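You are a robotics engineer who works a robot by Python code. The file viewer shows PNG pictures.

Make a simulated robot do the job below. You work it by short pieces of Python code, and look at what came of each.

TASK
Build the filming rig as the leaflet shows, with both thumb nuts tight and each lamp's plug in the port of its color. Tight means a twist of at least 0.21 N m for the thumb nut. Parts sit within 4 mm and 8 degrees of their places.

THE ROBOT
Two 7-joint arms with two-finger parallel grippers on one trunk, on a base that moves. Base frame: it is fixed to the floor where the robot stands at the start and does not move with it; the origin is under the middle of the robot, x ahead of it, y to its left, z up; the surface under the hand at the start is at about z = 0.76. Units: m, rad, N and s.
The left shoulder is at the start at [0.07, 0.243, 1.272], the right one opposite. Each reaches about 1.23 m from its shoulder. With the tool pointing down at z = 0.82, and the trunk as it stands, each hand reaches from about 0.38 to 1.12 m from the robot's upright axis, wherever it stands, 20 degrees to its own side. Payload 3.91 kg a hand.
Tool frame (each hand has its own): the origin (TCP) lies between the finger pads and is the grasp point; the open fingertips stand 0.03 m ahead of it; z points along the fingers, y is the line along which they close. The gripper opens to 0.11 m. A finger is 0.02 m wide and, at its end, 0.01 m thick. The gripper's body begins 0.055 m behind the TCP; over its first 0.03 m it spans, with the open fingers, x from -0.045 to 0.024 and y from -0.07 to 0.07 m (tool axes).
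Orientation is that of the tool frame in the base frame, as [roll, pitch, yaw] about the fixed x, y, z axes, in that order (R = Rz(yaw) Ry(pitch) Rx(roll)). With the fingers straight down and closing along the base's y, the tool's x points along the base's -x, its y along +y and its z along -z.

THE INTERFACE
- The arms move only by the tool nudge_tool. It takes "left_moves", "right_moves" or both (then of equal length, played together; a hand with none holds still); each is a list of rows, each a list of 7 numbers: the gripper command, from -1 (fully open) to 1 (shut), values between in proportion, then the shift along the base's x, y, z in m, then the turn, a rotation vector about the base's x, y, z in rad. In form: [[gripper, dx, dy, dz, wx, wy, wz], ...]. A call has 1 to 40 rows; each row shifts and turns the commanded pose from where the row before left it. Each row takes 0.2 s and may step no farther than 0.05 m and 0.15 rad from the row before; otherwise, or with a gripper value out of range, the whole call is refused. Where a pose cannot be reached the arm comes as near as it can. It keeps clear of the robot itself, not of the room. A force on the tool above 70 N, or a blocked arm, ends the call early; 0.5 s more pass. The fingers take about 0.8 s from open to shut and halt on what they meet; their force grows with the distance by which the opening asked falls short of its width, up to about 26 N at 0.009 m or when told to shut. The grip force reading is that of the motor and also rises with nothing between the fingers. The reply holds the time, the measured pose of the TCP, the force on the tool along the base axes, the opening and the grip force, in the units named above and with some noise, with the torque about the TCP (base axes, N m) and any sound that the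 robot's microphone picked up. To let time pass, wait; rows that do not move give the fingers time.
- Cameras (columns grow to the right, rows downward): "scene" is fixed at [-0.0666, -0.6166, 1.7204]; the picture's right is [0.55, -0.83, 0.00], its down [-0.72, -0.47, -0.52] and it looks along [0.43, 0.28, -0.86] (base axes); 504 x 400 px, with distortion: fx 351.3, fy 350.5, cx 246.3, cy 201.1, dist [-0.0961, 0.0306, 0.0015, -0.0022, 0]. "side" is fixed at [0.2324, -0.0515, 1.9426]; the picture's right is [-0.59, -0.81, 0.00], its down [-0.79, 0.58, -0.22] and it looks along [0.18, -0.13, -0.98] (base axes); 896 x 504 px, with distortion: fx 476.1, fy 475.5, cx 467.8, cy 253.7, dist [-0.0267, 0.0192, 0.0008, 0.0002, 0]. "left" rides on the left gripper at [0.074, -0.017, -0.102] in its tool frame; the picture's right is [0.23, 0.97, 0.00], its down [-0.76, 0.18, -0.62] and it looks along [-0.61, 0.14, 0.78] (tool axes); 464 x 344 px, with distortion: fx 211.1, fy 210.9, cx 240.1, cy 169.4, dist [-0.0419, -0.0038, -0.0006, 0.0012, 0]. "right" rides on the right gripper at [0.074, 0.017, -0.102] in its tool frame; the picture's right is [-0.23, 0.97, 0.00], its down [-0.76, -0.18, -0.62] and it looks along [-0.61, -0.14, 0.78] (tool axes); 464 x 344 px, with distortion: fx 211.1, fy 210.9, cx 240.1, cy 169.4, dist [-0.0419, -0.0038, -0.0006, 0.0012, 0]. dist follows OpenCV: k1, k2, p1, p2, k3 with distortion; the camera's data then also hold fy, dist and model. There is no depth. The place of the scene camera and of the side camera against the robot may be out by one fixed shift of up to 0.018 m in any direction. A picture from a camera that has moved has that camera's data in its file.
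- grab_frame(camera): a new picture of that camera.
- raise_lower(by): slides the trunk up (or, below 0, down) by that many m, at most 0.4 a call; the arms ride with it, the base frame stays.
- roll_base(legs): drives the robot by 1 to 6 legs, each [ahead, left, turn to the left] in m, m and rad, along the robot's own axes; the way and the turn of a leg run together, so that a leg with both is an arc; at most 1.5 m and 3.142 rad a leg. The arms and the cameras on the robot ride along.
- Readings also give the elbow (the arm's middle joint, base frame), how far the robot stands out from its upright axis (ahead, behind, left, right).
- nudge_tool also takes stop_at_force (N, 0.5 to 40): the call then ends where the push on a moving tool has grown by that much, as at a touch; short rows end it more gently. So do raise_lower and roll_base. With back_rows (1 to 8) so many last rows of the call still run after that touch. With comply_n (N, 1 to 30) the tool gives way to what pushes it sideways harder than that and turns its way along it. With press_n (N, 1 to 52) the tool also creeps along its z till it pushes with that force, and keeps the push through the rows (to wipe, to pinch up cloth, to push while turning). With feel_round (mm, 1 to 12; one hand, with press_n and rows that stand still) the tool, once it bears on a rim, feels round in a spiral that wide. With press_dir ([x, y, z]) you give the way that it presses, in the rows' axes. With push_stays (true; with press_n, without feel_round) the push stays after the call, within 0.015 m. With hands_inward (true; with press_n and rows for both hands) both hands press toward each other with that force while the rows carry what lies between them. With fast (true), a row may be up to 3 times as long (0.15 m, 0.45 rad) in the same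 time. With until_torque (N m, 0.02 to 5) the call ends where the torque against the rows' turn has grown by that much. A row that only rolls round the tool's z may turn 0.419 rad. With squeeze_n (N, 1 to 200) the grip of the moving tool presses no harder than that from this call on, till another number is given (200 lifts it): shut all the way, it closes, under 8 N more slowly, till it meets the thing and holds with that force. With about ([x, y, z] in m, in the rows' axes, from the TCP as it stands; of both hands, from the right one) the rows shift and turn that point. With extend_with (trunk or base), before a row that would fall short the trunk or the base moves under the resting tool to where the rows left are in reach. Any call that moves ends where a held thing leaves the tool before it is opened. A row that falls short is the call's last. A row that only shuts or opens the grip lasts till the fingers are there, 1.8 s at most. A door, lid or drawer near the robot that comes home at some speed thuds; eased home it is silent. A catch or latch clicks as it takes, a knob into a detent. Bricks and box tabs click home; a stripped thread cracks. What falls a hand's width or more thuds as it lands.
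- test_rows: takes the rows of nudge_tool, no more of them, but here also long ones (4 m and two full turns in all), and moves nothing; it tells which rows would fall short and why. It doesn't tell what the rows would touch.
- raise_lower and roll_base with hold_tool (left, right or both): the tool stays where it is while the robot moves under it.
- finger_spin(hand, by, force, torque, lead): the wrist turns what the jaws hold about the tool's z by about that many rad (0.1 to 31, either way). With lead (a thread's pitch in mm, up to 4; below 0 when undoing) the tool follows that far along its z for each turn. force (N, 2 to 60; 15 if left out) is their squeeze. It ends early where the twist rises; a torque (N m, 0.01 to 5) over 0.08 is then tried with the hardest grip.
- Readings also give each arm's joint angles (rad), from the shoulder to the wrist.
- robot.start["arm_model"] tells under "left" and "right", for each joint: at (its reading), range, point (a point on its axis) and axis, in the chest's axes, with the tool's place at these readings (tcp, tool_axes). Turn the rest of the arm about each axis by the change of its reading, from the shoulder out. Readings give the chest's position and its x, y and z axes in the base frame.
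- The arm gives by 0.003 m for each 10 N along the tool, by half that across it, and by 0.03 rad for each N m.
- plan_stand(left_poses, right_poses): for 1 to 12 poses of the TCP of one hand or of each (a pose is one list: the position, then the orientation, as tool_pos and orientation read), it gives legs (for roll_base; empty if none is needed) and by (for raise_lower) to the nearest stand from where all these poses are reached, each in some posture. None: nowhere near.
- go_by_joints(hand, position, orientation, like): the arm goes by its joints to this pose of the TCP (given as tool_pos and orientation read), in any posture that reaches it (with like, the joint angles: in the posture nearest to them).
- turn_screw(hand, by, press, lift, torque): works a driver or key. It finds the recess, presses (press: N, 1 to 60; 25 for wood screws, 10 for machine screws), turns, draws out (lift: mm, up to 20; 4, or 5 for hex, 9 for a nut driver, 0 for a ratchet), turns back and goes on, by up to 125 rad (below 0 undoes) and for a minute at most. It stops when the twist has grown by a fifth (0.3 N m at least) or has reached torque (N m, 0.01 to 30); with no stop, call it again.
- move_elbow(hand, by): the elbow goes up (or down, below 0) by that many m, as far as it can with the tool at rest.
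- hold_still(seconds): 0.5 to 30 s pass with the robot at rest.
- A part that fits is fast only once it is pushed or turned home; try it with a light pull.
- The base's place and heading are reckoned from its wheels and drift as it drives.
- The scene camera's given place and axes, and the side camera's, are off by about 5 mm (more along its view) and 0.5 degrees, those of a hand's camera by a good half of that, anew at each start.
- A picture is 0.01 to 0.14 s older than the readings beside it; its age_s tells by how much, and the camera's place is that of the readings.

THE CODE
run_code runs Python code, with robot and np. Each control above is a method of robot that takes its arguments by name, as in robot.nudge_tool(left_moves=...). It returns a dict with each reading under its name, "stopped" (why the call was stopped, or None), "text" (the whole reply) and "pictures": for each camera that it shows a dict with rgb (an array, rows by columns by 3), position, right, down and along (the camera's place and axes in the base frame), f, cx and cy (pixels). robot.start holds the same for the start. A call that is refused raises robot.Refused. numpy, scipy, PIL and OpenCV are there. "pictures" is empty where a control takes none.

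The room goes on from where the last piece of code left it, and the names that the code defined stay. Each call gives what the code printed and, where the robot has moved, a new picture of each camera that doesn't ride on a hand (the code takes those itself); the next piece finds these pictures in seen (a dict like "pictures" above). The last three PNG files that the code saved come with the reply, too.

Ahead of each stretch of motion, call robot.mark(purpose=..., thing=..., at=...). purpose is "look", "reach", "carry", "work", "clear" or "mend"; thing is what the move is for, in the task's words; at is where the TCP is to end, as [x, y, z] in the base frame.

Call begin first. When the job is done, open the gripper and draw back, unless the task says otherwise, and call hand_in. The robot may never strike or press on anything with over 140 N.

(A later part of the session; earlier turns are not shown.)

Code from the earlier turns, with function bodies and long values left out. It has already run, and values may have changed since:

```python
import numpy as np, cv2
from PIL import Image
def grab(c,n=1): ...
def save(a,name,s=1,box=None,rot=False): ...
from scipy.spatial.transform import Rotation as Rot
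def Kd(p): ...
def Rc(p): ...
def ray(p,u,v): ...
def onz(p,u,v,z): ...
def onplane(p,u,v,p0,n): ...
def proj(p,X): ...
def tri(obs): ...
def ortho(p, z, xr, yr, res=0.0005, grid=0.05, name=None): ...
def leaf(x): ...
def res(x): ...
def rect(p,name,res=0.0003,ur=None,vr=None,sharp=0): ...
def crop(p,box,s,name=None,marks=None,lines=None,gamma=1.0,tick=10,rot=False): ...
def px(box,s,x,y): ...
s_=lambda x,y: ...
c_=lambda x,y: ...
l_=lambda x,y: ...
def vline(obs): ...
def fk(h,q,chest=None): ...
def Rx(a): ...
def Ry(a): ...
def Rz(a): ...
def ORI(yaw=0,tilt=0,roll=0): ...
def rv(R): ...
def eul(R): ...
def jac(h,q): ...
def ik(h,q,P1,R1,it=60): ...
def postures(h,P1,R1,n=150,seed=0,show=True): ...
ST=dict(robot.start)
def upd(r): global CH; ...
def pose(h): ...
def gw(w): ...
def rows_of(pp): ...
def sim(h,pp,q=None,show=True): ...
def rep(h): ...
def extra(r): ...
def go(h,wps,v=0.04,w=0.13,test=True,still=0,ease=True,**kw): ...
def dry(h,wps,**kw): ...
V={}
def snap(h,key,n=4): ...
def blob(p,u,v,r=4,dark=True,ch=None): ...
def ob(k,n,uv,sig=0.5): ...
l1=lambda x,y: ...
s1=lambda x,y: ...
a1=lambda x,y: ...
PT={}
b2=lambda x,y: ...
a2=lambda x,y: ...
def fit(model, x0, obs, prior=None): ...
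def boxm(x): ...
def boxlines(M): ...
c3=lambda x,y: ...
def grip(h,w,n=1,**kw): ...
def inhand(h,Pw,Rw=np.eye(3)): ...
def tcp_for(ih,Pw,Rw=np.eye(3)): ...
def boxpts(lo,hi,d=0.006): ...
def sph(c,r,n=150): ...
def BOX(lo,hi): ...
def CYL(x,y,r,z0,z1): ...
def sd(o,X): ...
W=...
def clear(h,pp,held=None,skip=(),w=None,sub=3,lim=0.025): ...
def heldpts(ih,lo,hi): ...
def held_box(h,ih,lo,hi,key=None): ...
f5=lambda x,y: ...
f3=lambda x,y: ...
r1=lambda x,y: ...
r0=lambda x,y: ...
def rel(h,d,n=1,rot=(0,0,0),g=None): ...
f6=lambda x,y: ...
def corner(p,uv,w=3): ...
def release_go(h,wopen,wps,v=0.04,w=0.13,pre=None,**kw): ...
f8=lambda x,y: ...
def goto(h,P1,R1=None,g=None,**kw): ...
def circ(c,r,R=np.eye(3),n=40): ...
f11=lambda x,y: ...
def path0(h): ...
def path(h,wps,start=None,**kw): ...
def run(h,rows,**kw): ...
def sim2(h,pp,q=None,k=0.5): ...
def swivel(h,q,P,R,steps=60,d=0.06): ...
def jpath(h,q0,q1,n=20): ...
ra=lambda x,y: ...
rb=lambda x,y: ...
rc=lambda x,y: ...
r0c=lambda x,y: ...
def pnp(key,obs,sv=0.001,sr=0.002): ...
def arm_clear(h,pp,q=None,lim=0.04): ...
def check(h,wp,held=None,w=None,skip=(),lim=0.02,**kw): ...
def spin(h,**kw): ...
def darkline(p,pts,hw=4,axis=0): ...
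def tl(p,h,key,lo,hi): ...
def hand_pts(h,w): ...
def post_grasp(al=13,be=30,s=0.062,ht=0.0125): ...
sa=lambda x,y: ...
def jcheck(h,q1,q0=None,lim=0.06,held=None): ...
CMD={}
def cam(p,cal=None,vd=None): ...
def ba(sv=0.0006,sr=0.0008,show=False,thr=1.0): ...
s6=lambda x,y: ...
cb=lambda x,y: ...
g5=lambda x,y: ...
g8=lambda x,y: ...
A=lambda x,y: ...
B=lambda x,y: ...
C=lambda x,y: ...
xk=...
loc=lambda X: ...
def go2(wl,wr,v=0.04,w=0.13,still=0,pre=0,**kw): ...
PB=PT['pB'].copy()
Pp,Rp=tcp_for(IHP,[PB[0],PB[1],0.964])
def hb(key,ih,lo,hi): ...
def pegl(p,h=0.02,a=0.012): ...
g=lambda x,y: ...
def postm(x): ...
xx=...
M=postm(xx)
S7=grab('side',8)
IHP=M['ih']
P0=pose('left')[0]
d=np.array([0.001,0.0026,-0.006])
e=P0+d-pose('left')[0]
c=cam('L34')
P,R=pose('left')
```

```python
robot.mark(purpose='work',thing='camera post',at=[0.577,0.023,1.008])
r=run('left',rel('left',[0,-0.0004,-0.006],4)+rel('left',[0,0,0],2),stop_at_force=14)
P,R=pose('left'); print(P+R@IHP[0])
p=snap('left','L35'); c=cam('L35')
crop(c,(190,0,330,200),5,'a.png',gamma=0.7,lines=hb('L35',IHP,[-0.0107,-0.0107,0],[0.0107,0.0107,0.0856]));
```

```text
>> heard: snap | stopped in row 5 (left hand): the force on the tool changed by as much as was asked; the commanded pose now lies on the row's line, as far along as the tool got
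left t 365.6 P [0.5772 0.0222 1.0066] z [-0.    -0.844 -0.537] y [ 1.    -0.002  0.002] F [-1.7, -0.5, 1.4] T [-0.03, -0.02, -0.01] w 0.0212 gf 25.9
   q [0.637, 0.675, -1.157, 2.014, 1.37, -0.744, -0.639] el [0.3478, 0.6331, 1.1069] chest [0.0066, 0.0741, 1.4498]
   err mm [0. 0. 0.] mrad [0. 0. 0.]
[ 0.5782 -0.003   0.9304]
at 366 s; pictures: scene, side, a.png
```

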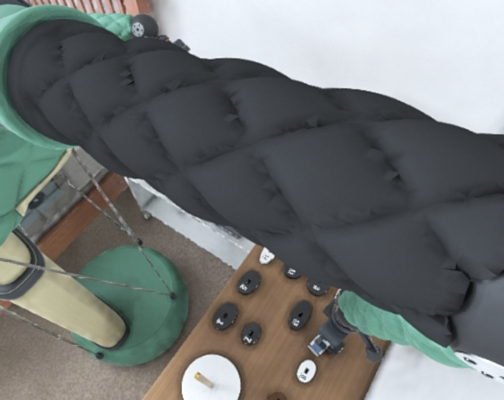

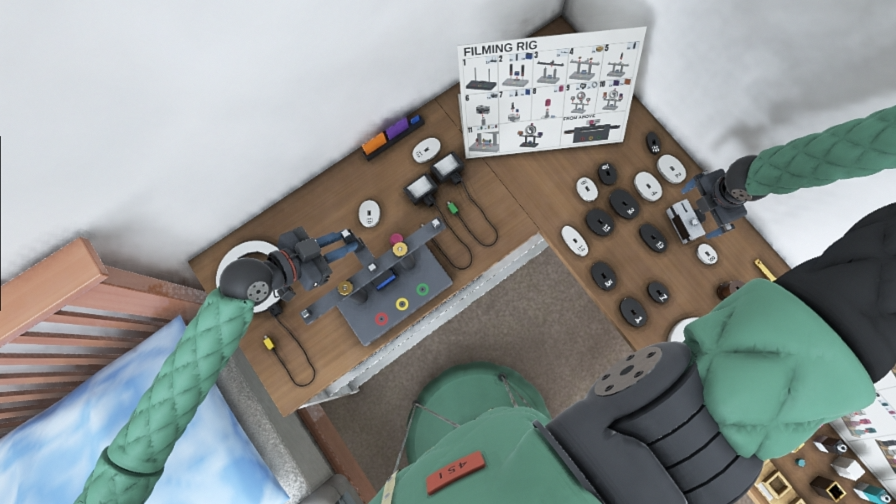

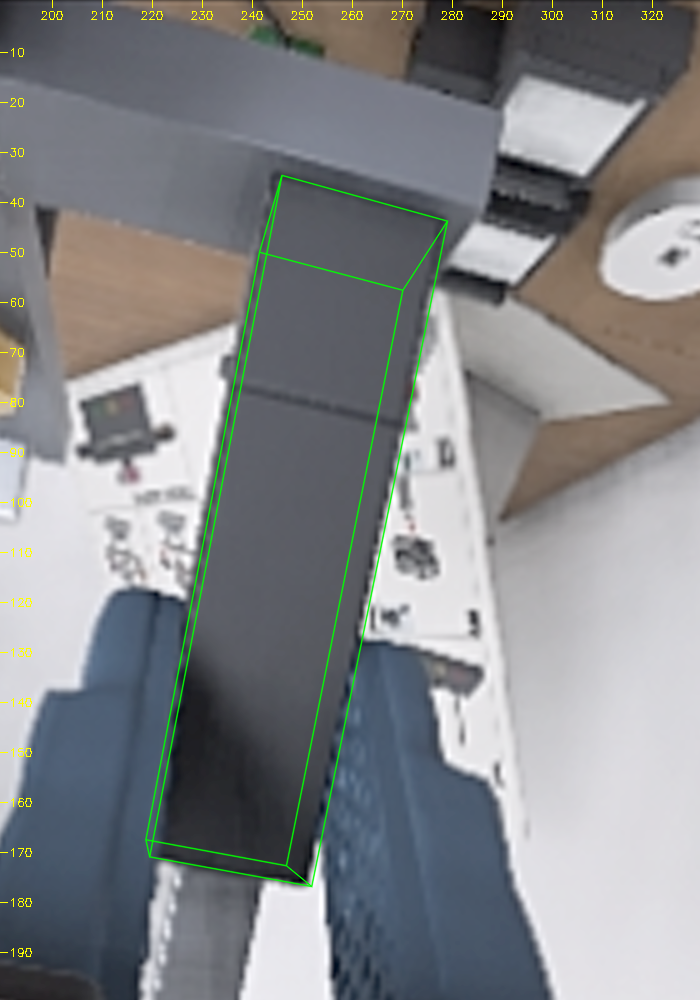

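```python
r=run('left',rel('left',[0,0,0.003],2)+rel('left',[0,0,0],2),stop_at_force=9)
def at(key,X,hw,s,**kw):
    c=cam(key); u,v=proj(c,X); return crop(c,(u-hw,v-hw,u+hw,v+hw),s,**kw)
Xm=PT['micT']-[0,0,0.03]
Image.fromarray(np.hstack([at('L8',Xm,30,11,gamma=0.55),at('L9',Xm,30,11,gamma=0.55)])).save('a.png')
Image.fromarray(np.hstack([at('L3',Xm,30,11,gamma=0.55),at('R1',Xm,30,11,gamma=0.55)])).save('b.png')
Image.fromarray(np.hstack([at('L1',Xm,30,11,gamma=0.55),at('L0',Xm,30,11,gamma=0.55)])).save('c.png')
for k in('L8','L9','L3','R1','L1','L0'): print(k,np.round(proj(cam(k),Xm)-30))
```

```text
>> heard: pop | stopped in row 4 (left hand): the force on the tool changed by as much as was asked; the commanded pose now lies on the row's line, as far along as the tool got
left t 366.9 P [0.5755 0.0217 1.0109] z [-0.001 -0.844 -0.537] y [ 1.    -0.005  0.006] F [1.1, 0.5, 0.5] T [0.0, -0.08, 0.05] w 0.0212 gf 25.9
   q [0.637, 0.677, -1.155, 2.018, 1.36, -0.744, -0.634] el [0.3478, 0.6331, 1.1069] chest [0.0068, 0.0739, 1.4502]
   err mm [0. 0. 0.] mrad [0. 0. 0.]
L8 [133.  97.]
L9 [118. 123.]
L3 [252. 136.]
R1 [384. 118.]
L1 [258. 135.]
L0 [196.  51.]
at 367 s; pictures: scene, side, a.png, b.png, c.png
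```

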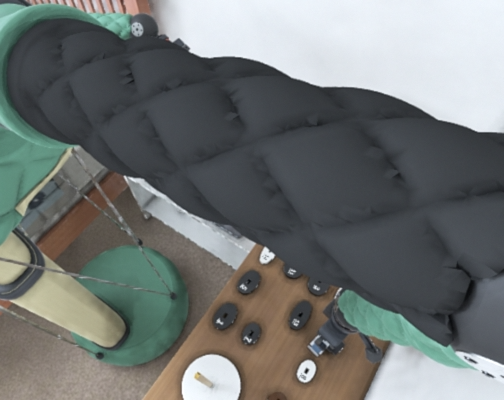

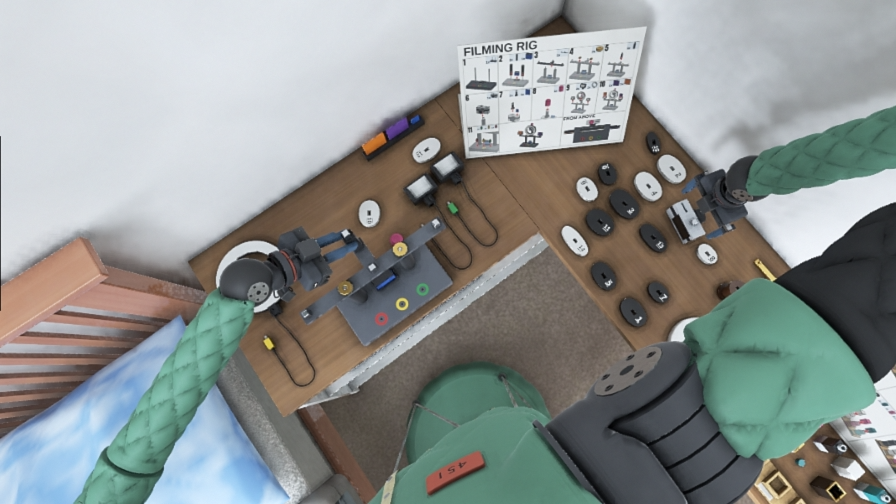

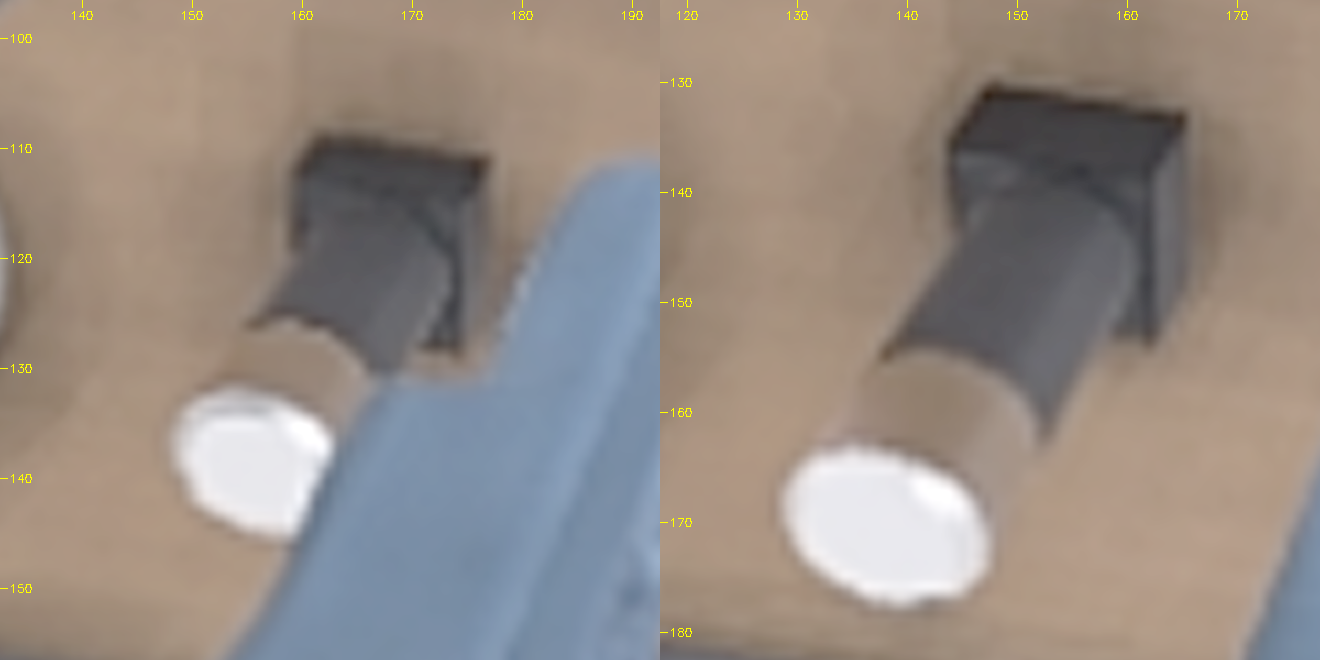

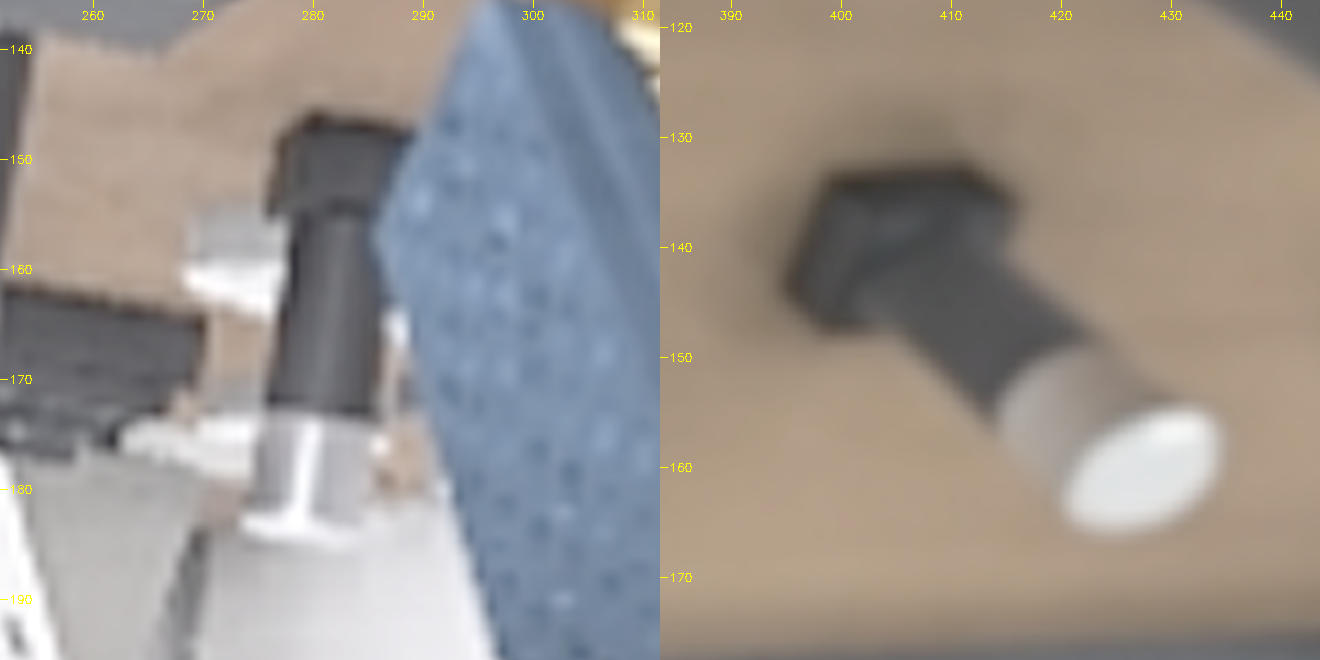

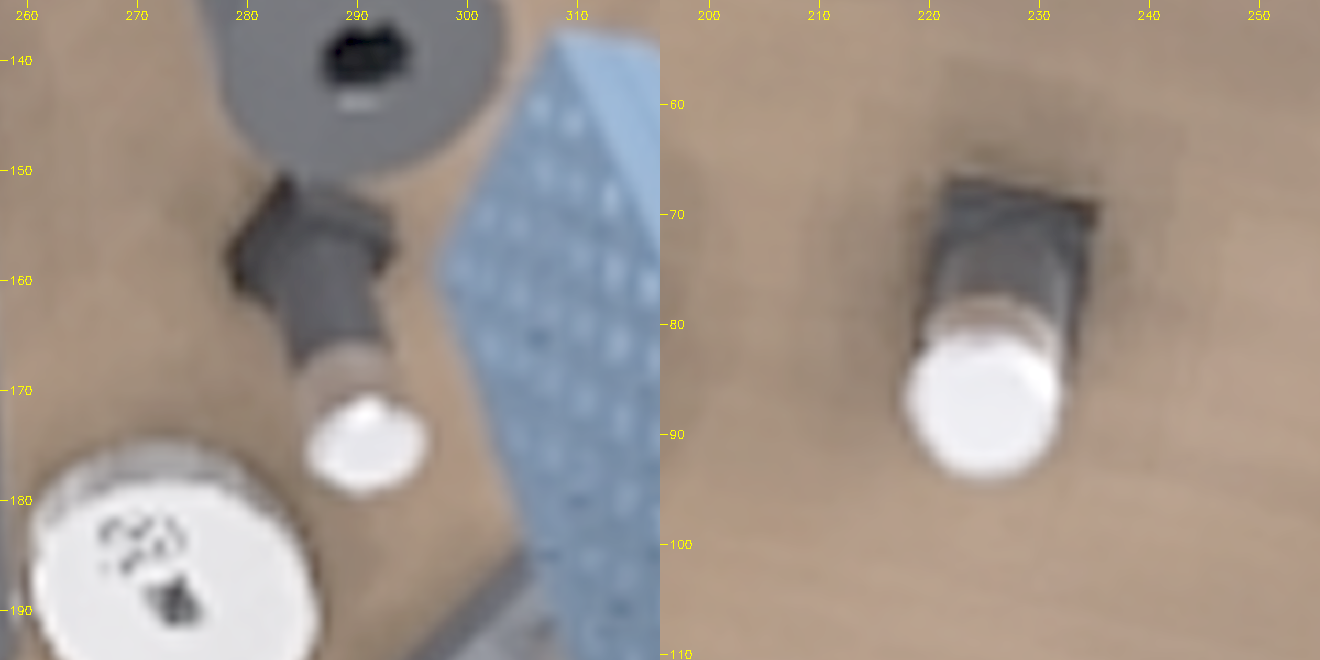

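```python
robot.mark(purpose='mend',thing='camera post',at=[0.577,0.022,1.008])
run('left',rel('left',[0,0,0.009],2))
r=run('left',rel('left',[0,0,-0.008],2)+rel('left',[0,0,-0.009],6)+rel('left',[0,0,0],2),stop_at_force=17)
P,R=pose('left'); print(P+R@IHP[0])
```

```text
left t 368.1 P [0.5767 0.0225 1.016 ] z [-0.004 -0.842 -0.539] y [ 1.    -0.005  0.   ] F [0.5, -0.4, -0.6] T [0.02, 0.01, -0.02] w 0.0212 gf 25.9
   q [0.646, 0.677, -1.152, 2.026, 1.367, -0.754, -0.62] el [0.3524, 0.6321, 1.1054] chest [0.007, 0.0739, 1.45]
   err mm [ 1.2  0.8 -3.9] mrad [ 3.1  5.9 -0.3]
  >> heard: snap | stopped in row 9 (left hand): the force on the tool changed by as much as was asked; the commanded pose now lies on the row's line, as far along as the tool got
left t 370.4 P [0.5781 0.0219 1.0067] z [-0.002 -0.847 -0.532] y [ 1.    -0.004  0.001] F [-3.2, 0.1, 0.8] T [-0.02, 0.03, -0.03] w 0.0212 gf 26.4
   q [0.634, 0.675, -1.154, 2.012, 1.375, -0.742, -0.646] el [0.3465, 0.6342, 1.1018] chest [0.0065, 0.074, 1.4499]
   err mm [0. 0. 0.] mrad [0. 0. 0.]
[ 0.579  -0.0038  0.9306]
at 370 s; pictures: scene, side
```

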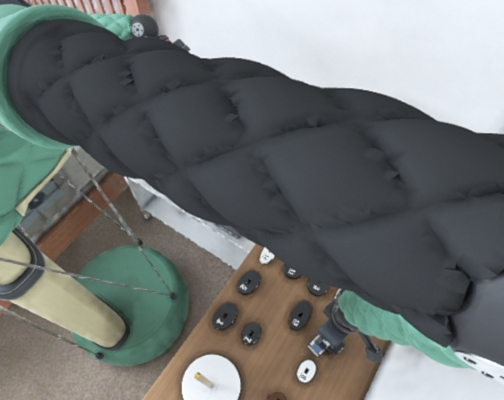

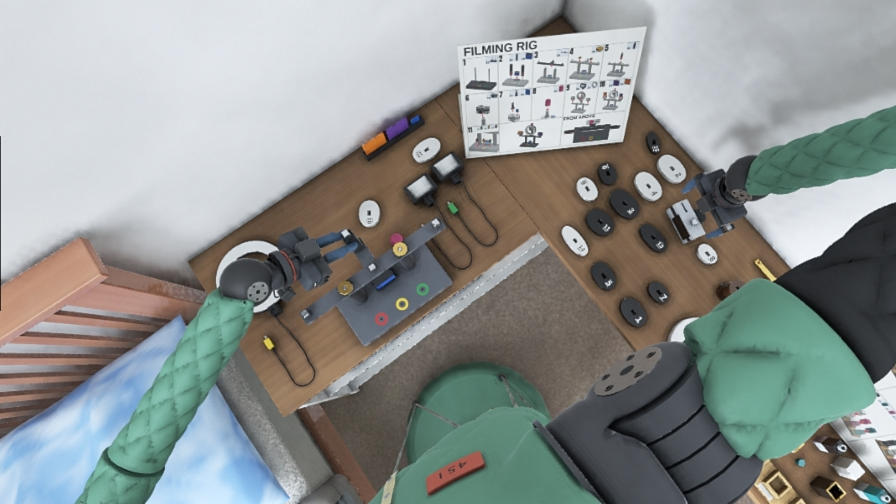

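```python
robot.mark(purpose='work',thing='camera post',at=[0.577,0.022,1.008])
r=run('left',rel('left',[-0.0003,0,0.0009],2)+rel('left',[0,0,0],3)); print(r.get('left_mean force'))
```

```text
left t 371.4 P [0.578  0.0219 1.0067] z [-0.001 -0.847 -0.532] y [ 1.    -0.003  0.002] F [-0.4, -2.1, -2.2] T [-0.06, -0.02, -0.02] w 0.0212 gf 25.8
   q [0.632, 0.677, -1.152, 2.014, 1.375, -0.74, -0.646] el [0.3465, 0.6342, 1.1018] chest [0.0071, 0.0736, 1.45]
   err mm [ 0.2  0.  -0.9] mrad [-0.  -0.5  0.8]
[-0.45, -1.72, -1.8]
at 371 s; pictures: scene, side
```

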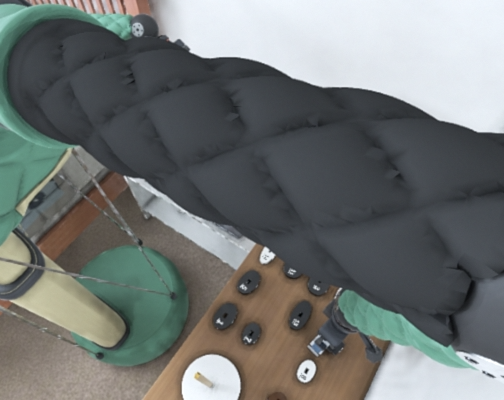

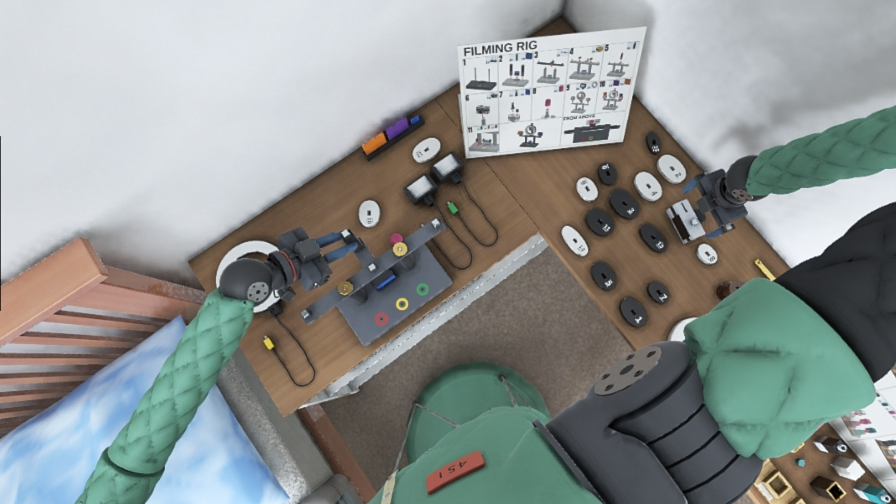

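```python
A=lambda x,y:px((133,97),11,x,y); B=lambda x,y:px((118,123),11,x,y); C=lambda x,y:px((196,51),11,x,y); D=lambda x,y:px((252,136),11,x,y)
xm=fit(boxm,[0.661,0.018,0.05,0.02,0.02,0.76,0.775],[('L8',(-1,-1,0),A(318,130)),('L8',(-1,1,0),A(492,157)),('L8',(-1,1,1),A(462,205)),('L8',(1,1,1),A(458,358)),('L8',(-1,-1,1),A(290,178)),
 ('L9',(-1,-1,0),B(327,83)),('L9',(-1,1,0),B(528,113)),('L9',(-1,-1,1),B(286,148)),('L9',(-1,1,1),B(495,180)),('L9',(1,1,1),B(492,350)),('L0',(-1,-1,0),C(287,176)),('L0',(-1,1,0),C(441,201))],lambda x:[(x[5]-0.76)/0.0002,(x[3]-x[4])/0.0005])
print(PT['micT'])
c=cam('L3')
for q in((268,412),(378,420),(252,428),(385,440),(243,520),(372,535),(285,220),(378,222)): print(q,onplane(c,*D(*q),PT['micT'],[0,1,0]))
W['post']=BOX([0.566,-0.013,0.932],[0.589,0.0095,1.038])
```

```text
x [0.6613 0.0185 0.0362 0.0216 0.0215 0.76   0.774 ] res [ 0.5  0.1  0.   0.4  0.3  0.2  0.5  0.1 -0.  -0.1 -0.1 -0.2 -0.3  0.1 -0.6 -0.2 -0.7 -0.   0.2 -0.4  0.4 -0.2  0.2  0.4 -0.   0.1]
[0.6613 0.0179 0.8205]
(268, 412) [0.653  0.0179 0.8047]
(378, 420) [0.6703 0.0179 0.8029]
(252, 428) [0.6509 0.0179 0.8075]
(385, 440) [0.6719 0.0179 0.8057]
(243, 520) [0.6517 0.0179 0.8216]
(372, 535) [0.6719 0.0179 0.8205]
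(285, 220) [0.6513 0.0179 0.7748]
(378, 222) [0.6659 0.0179 0.7724]
at 371 s; pictures: none, as the robot has not moved
```

```python
A=lambda x,y:px((110,20),5,x,y)
xk2=fit(boxm,xk,[('R10',(1,-1,1),A(368,433)),('R10',(1,1,1),A(436,608)),('R10',(-1,1,1),A(961,501)),('R10',(-1,-1,1),A(948,297))],lambda x:[(x[5]-0.76)/0.0001,(x[6]-0.8156)/0.0004])
Rk=Rz(np.degrees(xk2[2])); ck=np.array([xk2[0],xk2[1],0.76]); loc=lambda X:Rk.T@(X-ck); c=cam('R10')
print('peg',loc(onz(c,*A(742,480),0.8276)),'slot',loc(onz(c,*A(432,524),xk2[6])),loc(onz(c,*A(574,491),xk2[6])))
TH=np.degrees(xk2[2])+90; e=c['tcpc'][0]-CMD['right'][0]; print(TH,e)
grip('left',0.04)
P,R=path0('left')
robot.mark(purpose='reach',thing='camera',at=[xk2[0],xk2[1],0.818])
go2([(P-0.05*R[:,2],Rp),(P-0.07*R[:,2]+[0.02,0,0.005],)],[([xk2[0]-0.5*e[0],xk2[1]-0.5*e[1],0.852],ORI(TH,0))],v=0.025,still=1)
p=snap('left','L36'); crop(cam('L36'),(100,0,340,200),5,'a.png',gamma=0.7,lines=pegl(PB+[0,0,0.0856]))
p=snap('right','R11',6); crop(cam('R11'),(110,20,370,200),5,'b.png',gamma=0.8,lines=boxlines(boxm(xk2)));
```

```text
x [ 0.1911 -0.6879 -0.2491  0.0972  0.0352  0.76    0.8156] res [-0.4 -0.   0.4 -0.1 -0.1 -0.1  0.1  0.2  0.  -0. ]
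peg [-0.012  -0.0002  0.0676] slot [0.0436 0.001  0.0556] [0.0172 0.0007 0.0556]
75.72623138510203 [ 0.001  -0.0001  0.002 ]
left t 372.0 P [0.5779 0.0231 1.0086] z [-0.004 -0.847 -0.532] y [ 1.    -0.005  0.001] F [0.3, -0.3, 0.6] T [-0.02, 0.0, -0.01] w 0.04 gf 0.0
   q [0.634, 0.677, -1.152, 2.014, 1.375, -0.742, -0.644] el [0.3456, 0.6343, 1.1031] chest [0.0068, 0.0741, 1.4501]
   err mm [0.1 1.2 1. ] mrad [ 0.   0.5 -1.8]
left t 373.6 P [0.5974 0.0802 1.051 ] z [-0.002 -0.839 -0.544] y [ 1.    -0.004  0.003] F [-0.2, -0.1, -0.5] T [-0.02, 0.04, 0.04] w 0.04 gf 0.0
   q [0.67, 0.771, -1.094, 2.053, 1.497, -0.792, -0.693] el [0.3395, 0.6724, 1.1393] chest [0.0076, 0.0744, 1.4492]
   err [-0.6 -1.   1.2]
right t 373.6 P [ 0.1908 -0.6877  0.8522] z [ 0.003 -0.001 -1.   ] y [-0.969  0.247 -0.003] F [0.5, 0.6, 0.1] T [0.01, 0.01, 0.0] w 0.1096 gf 0.1
   q [0.134, 1.789, -1.452, 1.892, 1.189, -0.264, -0.904] el [0.0615, -0.7003, 1.5322] chest [0.0076, 0.0744, 1.4492]
   err [0.2 0.2 0.2]
at 374 s; pictures: scene, side, a.png, b.png
```

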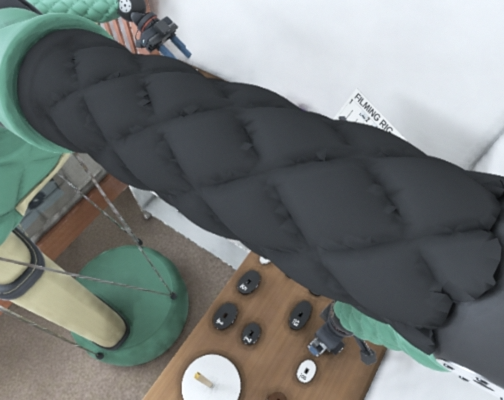

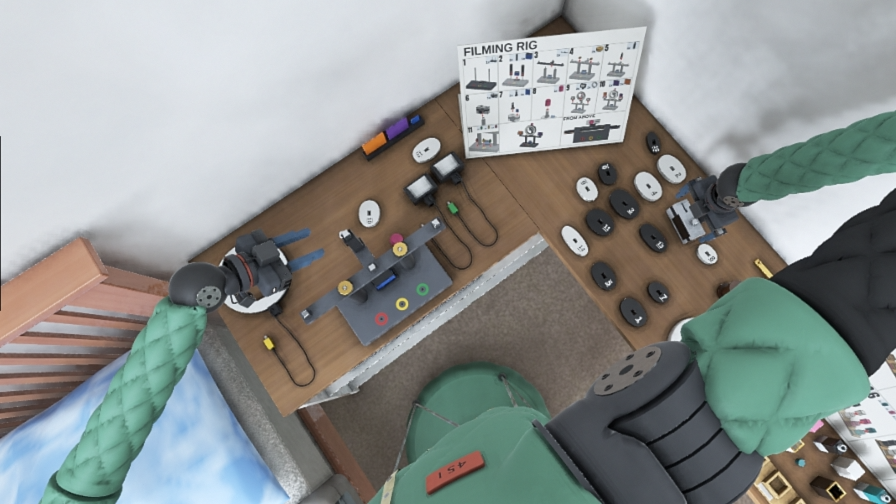

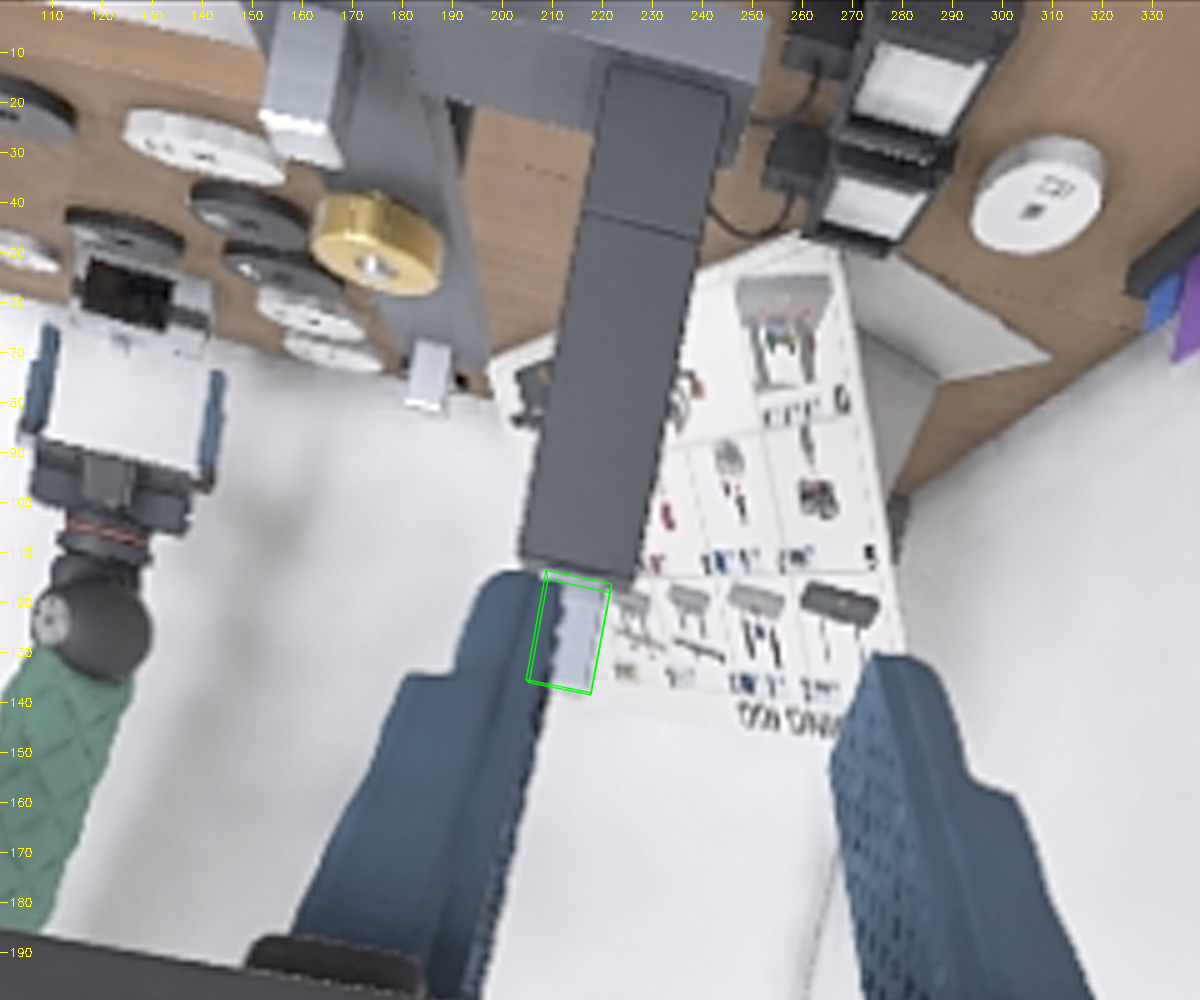

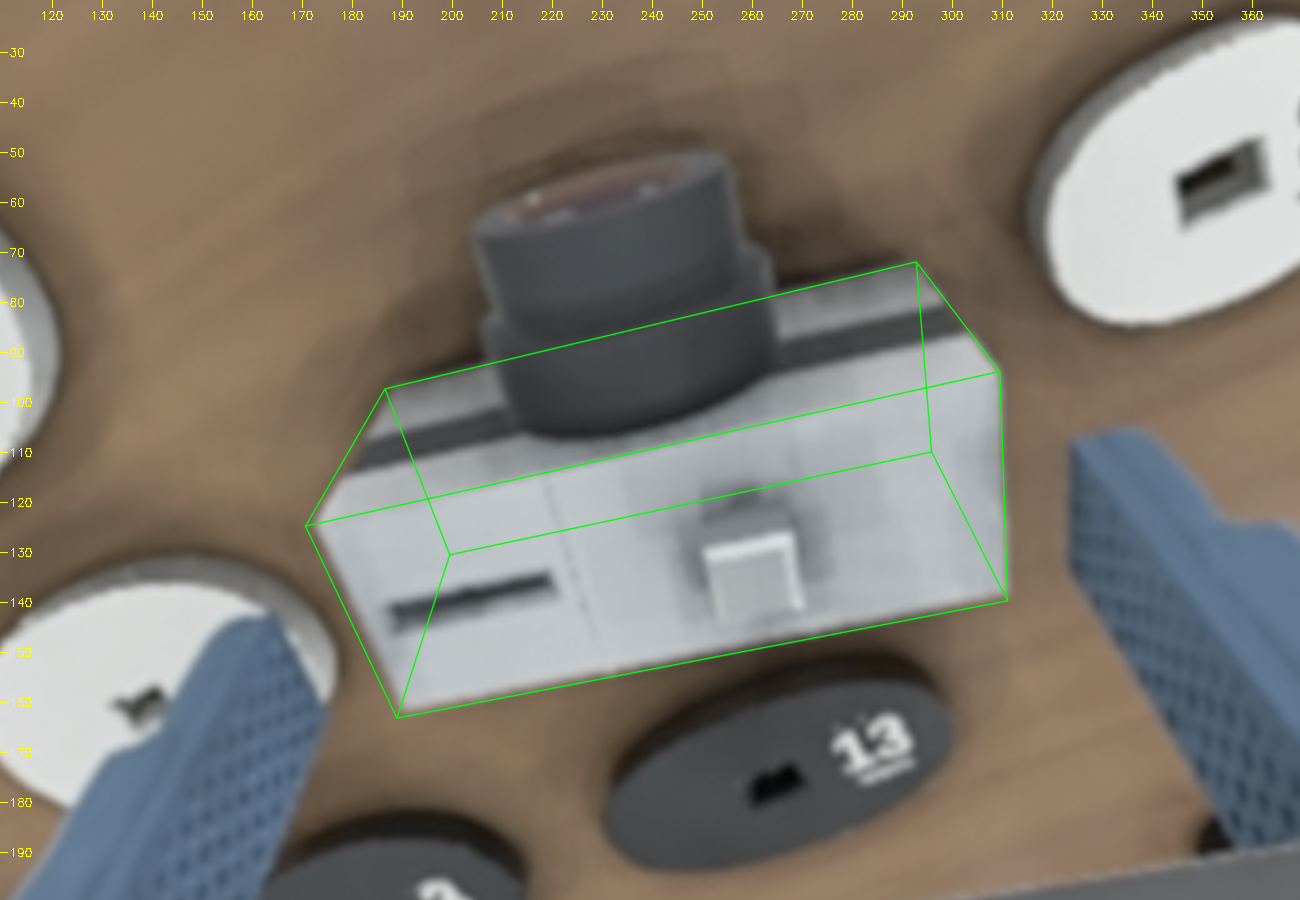

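```python
print(W.keys())
print(pose('right'),pose('left'))
```

```text
dict_keys(['table', 'table2', 'wall', 'wallR', 'base', 'rodL', 'rodR', 'slot', 'tubeL', 'tubeR', 'mic', 'pink', 'ring', 'headboard', 'rack', 'lamps', 'bat', 'bar', 'stub', 'pC', 'pB', 'pL', 'pR', 'filters', 'nutL', 'stand', 'junk', 'leaf2', 'camera', 'nutR', 'post'])
(array([ 0.1908, -0.6877,  0.8522]), array([[-0.2466, -0.9691,  0.0025],
       [-0.9691,  0.2466, -0.0006],
       [ 0.    , -0.0026, -1.    ]])) (array([0.5974, 0.0802, 1.051 ]), array([[ 0.0042,  1.    , -0.0019],
       [ 0.5445, -0.0039, -0.8388],
       [-0.8388,  0.0025, -0.5445]]))
at 374 s; pictures: none, as the robot has not moved
```

```python
def fixed(n_side,n_scene=None):
    p=grab('side',4); p['hand']='side'; p['key']=n_side; V[n_side]=p
    if n_scene:
        q=grab('scene',4); q['hand']='scene'; q['key']=n_scene; V[n_scene]=q
print(V['S7'].keys(), V['S7'].get('ep'), V['R11'].get('ep'))
fixed('S8','C6'); snap('right','R12')
Image.fromarray(V['S8']['rgb']).resize((1792,1008),Image.BICUBIC).save('a.png')
Image.fromarray(V['C6']['rgb']).resize((1260,1000),Image.BICUBIC).save('b.png')
print(xk2)
crop(cam('R12'),(0,0,464,344),3,'c.png',lines=boxlines(boxm([xk2[0],xk2[1],xk2[2],0.0972,0.0352,0.76,0.8156])),tick=50)
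print(ST.keys()); print(W)
```

```text
dict_keys(['position', 'right', 'down', 'along', 'f', 'cx', 'cy', 'fy', 'dist', 'model', 'age_s', 'rgb', 'hand']) None None
[ 0.1911 -0.6879 -0.2491  0.0972  0.0352  0.76    0.8156]
dict_keys(['stopped', 'text', 't', 'left_tool_pos', 'left_orientation', 'left_force', 'left_torque', 'left_grip_width', 'left_gripper_force', 'left_joint angles', 'left_elbow', 'right_tool_pos', 'right_orientation', 'right_force', 'right_torque', 'right_grip_width', 'right_gripper_force', 'right_joint angles', 'right_elbow', 'trunk travel left (down, up)', 'robot x, y, heading', 'stands out', 'chest position', 'chest axes', 'pictures', 'arm_model', "left joints allow a turn about the tool's z of", 'left_mean force', 'right_mean force', "right joints allow a turn about the tool's z of", 'stopped in row 8 (left hand)', 'heard', 'stopped in row 5 (left hand)', 'stopped in row 4 (left hand)', 'fingers rolled', 'strokes', 'stopped in row 3 (left hand)', 'stopped in row 9 (right hand)', 'stopped in row 6 (left hand)', 'stopped in row 9 (left hand)'])
{'table': ('b', array([ 0.6225, -0.235 ,  0.73  ]), array([0.2375, 0.615 , 0.03  ])), 'table2': ('b', array([-0.2 , -0.62,  0.73]), array([0.6 , 0.23, 0.03])), 'wall': ('b', array([0.929, 0.   , 1.   ]), array([0.071, 1.   , 1.   ])), 'wallR': ('b', array([ 0.   , -0.918,  1.   ]), array([1.   , 0.082, 1.   ])), 'base': ('b', array([ 0.4776, -0.0012,  0.775 ]), array([0.065, 0.13 , 0.015])), 'rodL': ('c', array([0.5152, 0.0698, 0.8695]), array([0.0045, 0.0795])), 'rodR': ('c', array([ 0.5154, -0.0708,  0.8695]), array([0.0045, 0.0795])), 'slot': ('b', array([ 0.5124, -0.0002,  0.797 ]), array([0.0153, 0.029 , 0.007 ])), 'tubeL': ('c', array([0.5143, 0.0693, 0.855 ]), array([0.016, 0.065])), 'tubeR': ('c', array([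 0.5153, -0.0709,  0.855 ]), array([0.016, 0.065])), 'mic': ('c', array([0.6606, 0.0178, 0.791 ]), array([0.014, 0.031])), 'pink': ('c', array([ 0.5796, -0.0802,  0.781 ]), array([0.017, 0.021])), 'ring': ('c', array([0.7156, 0.2588, 0.7725]), array([0.092 , 0.0125])), 'headboard': ('b', array([0.8206, 0.9538, 0.625 ]), array([0.08 , 0.545, 0.625])), 'rack': ('b', array([ 0.8256, -0.2337,  0.768 ]), array([0.013 , 0.0925, 0.008 ])), 'lamps': ('b', array([ 0.6531, -0.2562,  0.775 ]), array([0.0475, 0.085 , 0.015 ])), 'bat': ('b', array([ 0.5131, -0.0007,  0.812 ]), array([0.0115, 0.0255, 0.022 ])), 'bar': ('b', array([ 0.5152, -0.0004,  0.926 ]), array([0.015, 0.176, 0.006])), 'stub': ('b', array([ 0.5537, -0.0004,  0.926 ]), array([0.0385, 0.015 , 0.006 ])), 'pC': ('b', array([ 0.5152, -0.0004,  0.941 ]), array([0.006, 0.006, 0.011])), 'pB': ('b', array([ 0.5772, -0.0004,  0.941 ]), array([0.006, 0.006, 0.011])), 'pL': ('b', array([0.5152, 0.1646, 0.941 ]), array([0.006, 0.006, 0.011])), 'pR': ('b', array([ 0.5152, -0.1654,  0.941 ]), array([0.006, 0.006, 0.011])), 'filters': ('b', array([ 0.8241, -0.2142,  0.792 ]), array([0.0035, 0.067 , 0.032 ])), 'nutL': ('c', array([0.5147, 0.0693, 0.94  ]), array([0.015, 0.008])), 'stand': ('c', array([-0.0611, -0.5127,  0.9143]), array([0.015 , 0.1543])), 'junk': ('b', array([-0.3994, -0.6012,  0.82  ]), array([0.4 , 0.2 , 0.06])), 'leaf2': ('b', array([-0.5344, -0.7662,  0.93  ]), array([0.365, 0.085, 0.17 ])), 'camera': ('b', array([ 0.19 , -0.7  ,  0.795]), array([0.055, 0.04 , 0.035])), 'nutR': ('c', array([ 0.515 , -0.0712,  0.94  ]), array([0.015, 0.008])), 'post': ('b', array([ 0.5775, -0.0017,  0.985 ]), array([0.0115, 0.0112, 0.053 ]))}
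at 374 s; pictures: a.png, b.png, c.png
```

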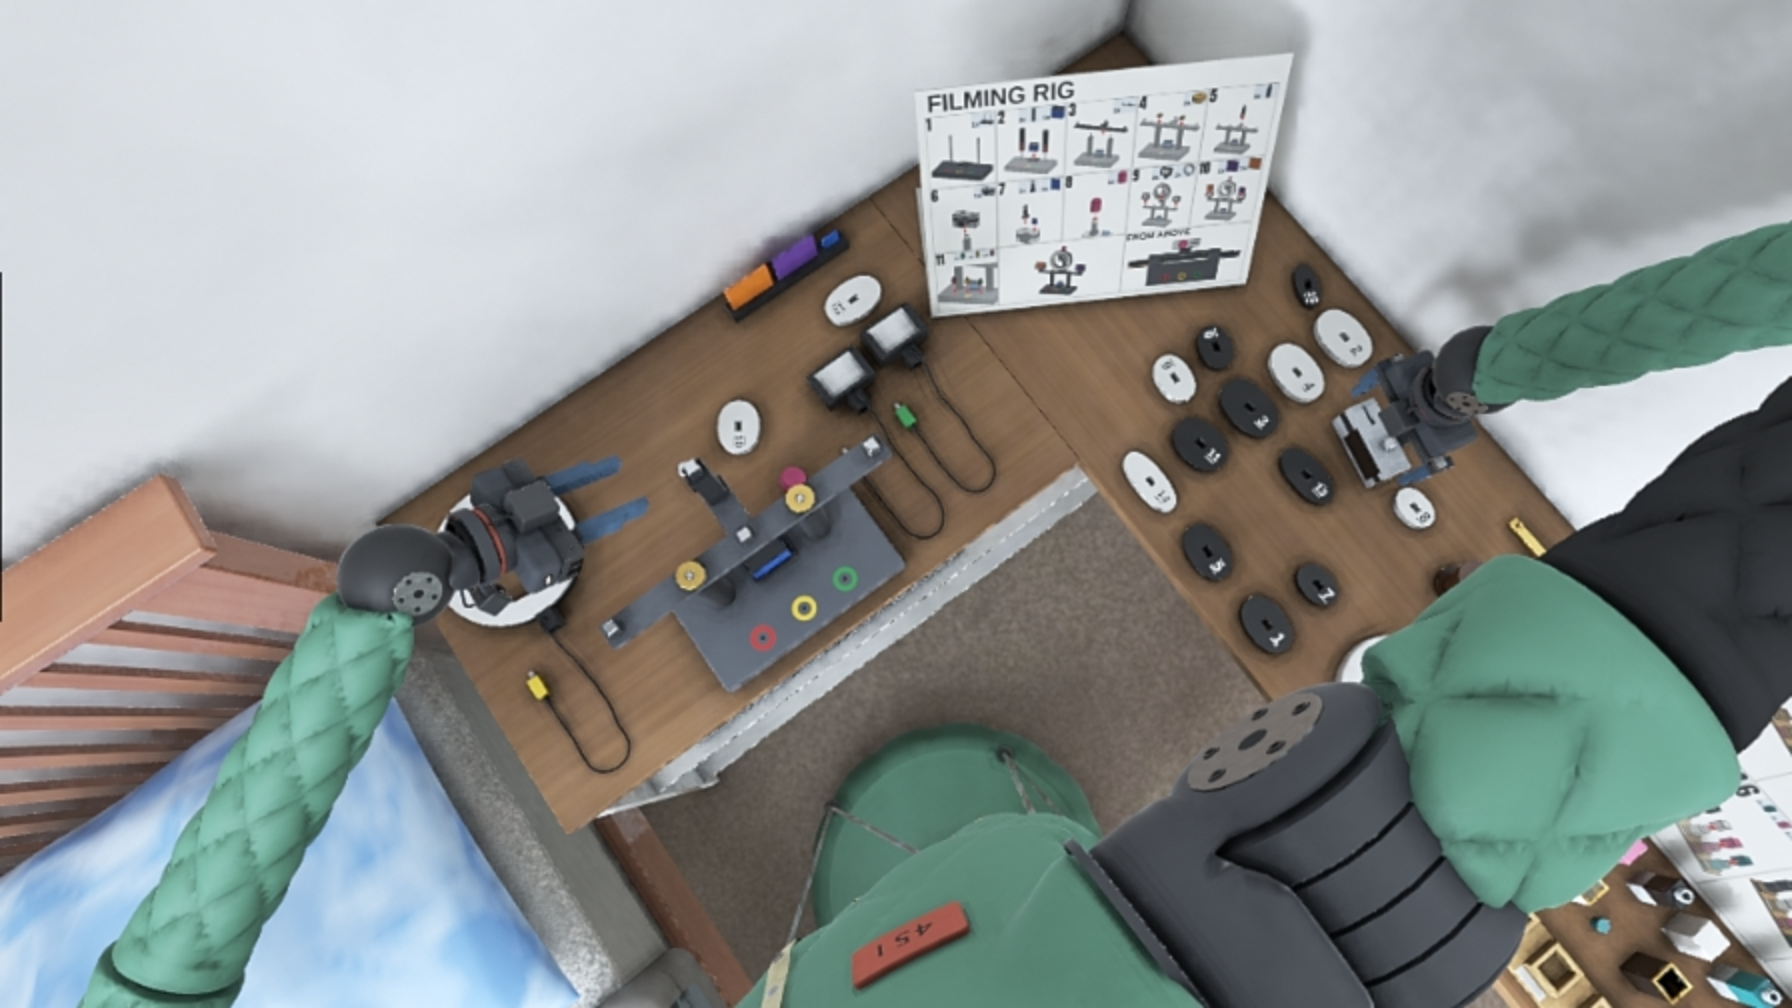

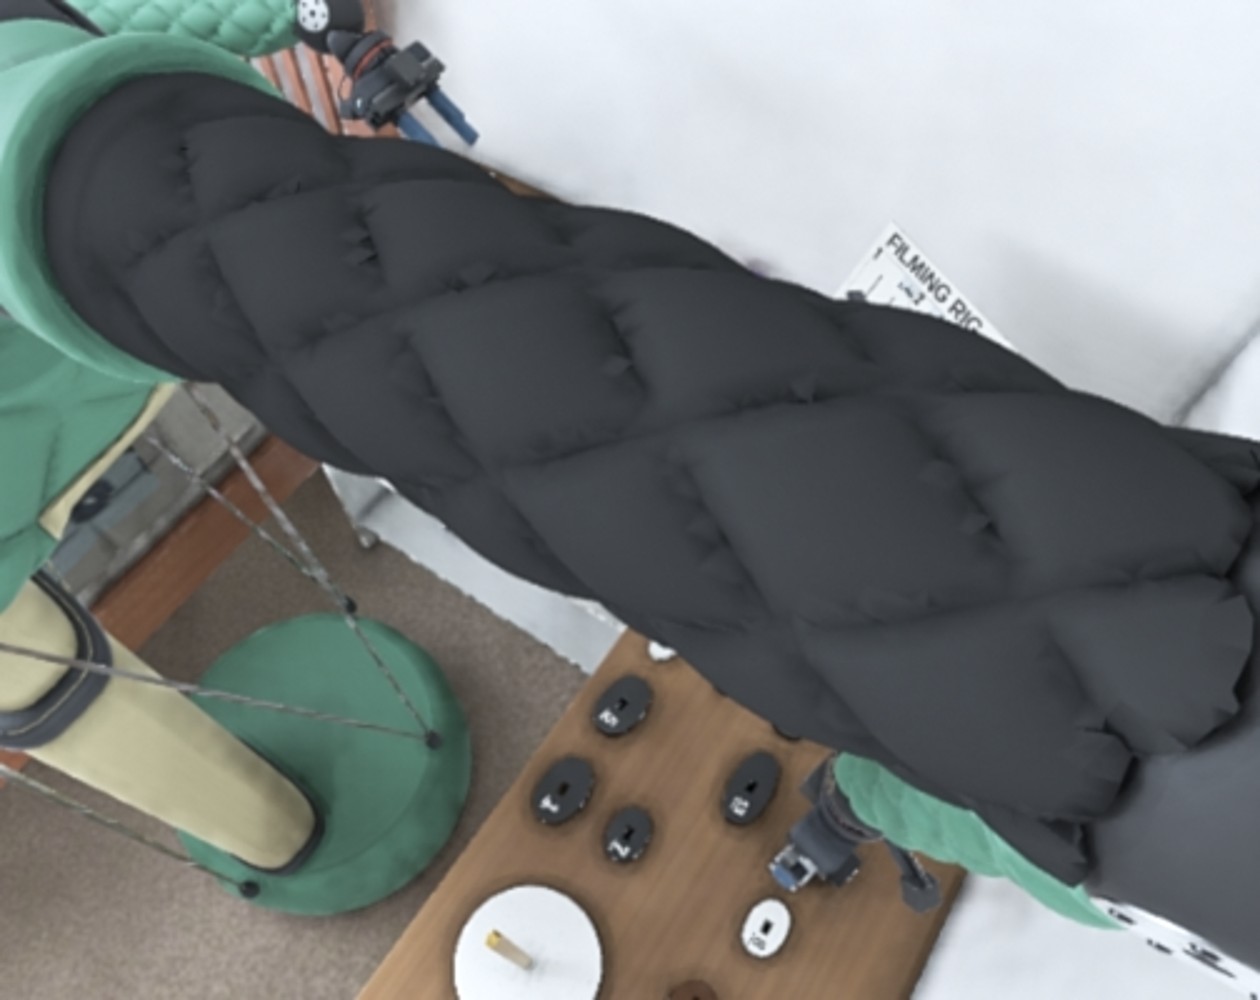

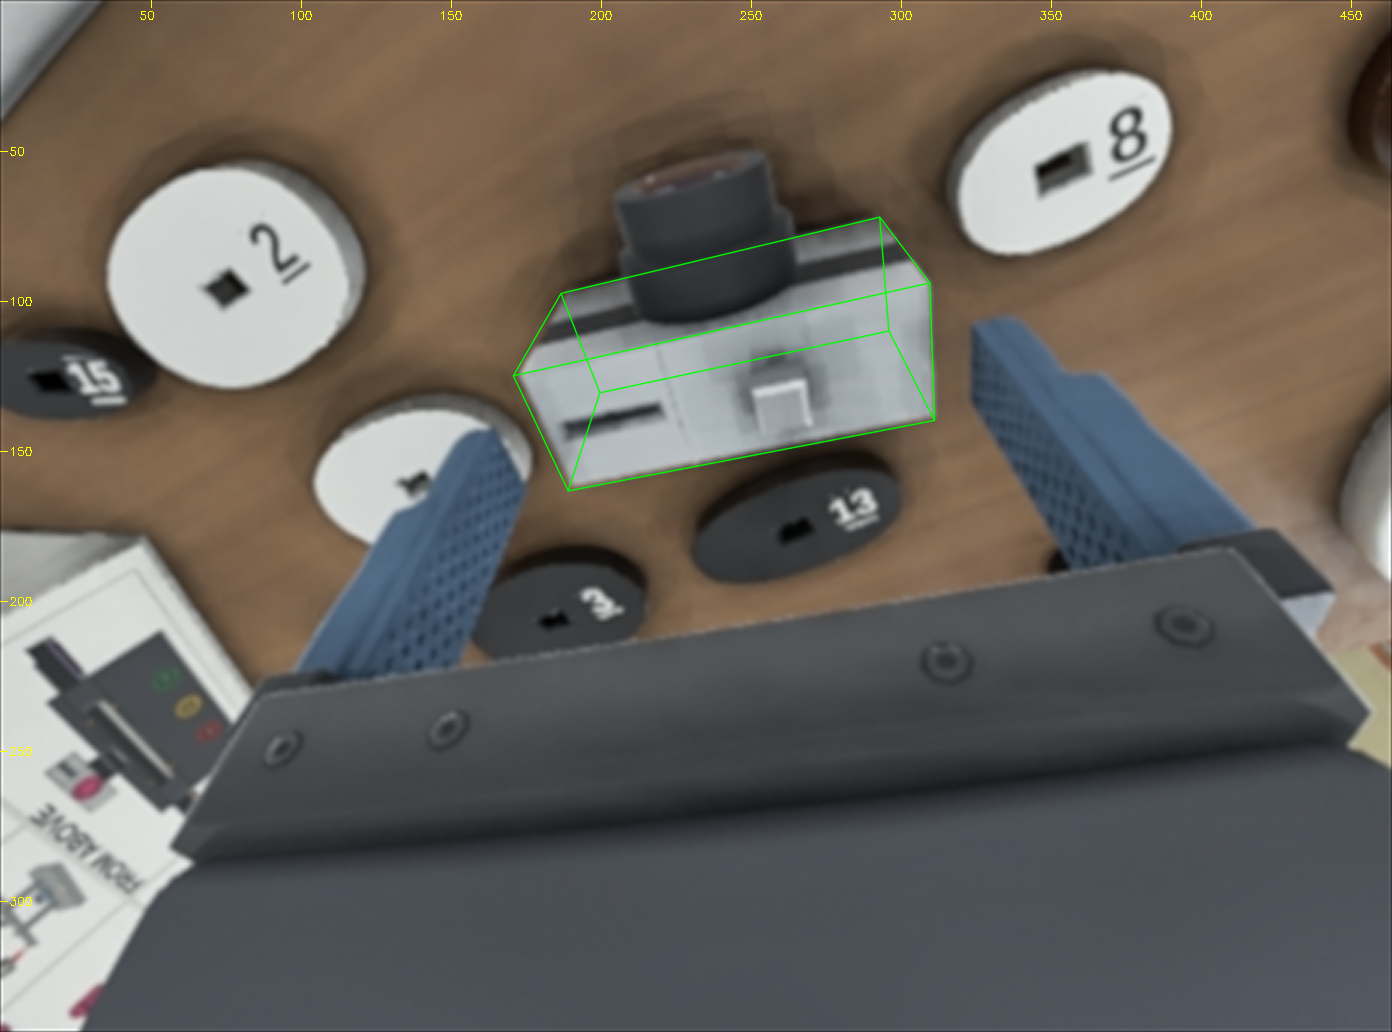

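```python
print(xm)
Rm_=ORI(-88,0)
wl=[(np.array([0.6613,0.05,0.98]),ORI(-88,20) if False else None,0.045),(np.array([0.6613,0.0183,0.858]),Rm_,0.045)]
print(pose('left')[1].round(3)); print(ORI(-88,57).round(3)); print(ORI(-88,-57).round(3))
import inspect
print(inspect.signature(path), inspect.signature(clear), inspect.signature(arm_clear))
```

```text
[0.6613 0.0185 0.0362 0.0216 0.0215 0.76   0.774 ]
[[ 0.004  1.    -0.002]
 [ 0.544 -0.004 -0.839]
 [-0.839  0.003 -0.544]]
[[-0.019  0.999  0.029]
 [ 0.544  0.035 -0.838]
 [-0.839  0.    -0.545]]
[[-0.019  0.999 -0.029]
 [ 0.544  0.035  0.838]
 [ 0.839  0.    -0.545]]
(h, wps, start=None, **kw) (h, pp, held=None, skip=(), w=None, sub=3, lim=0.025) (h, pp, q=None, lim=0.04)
at 374 s; pictures: none, as the robot has not moved
```

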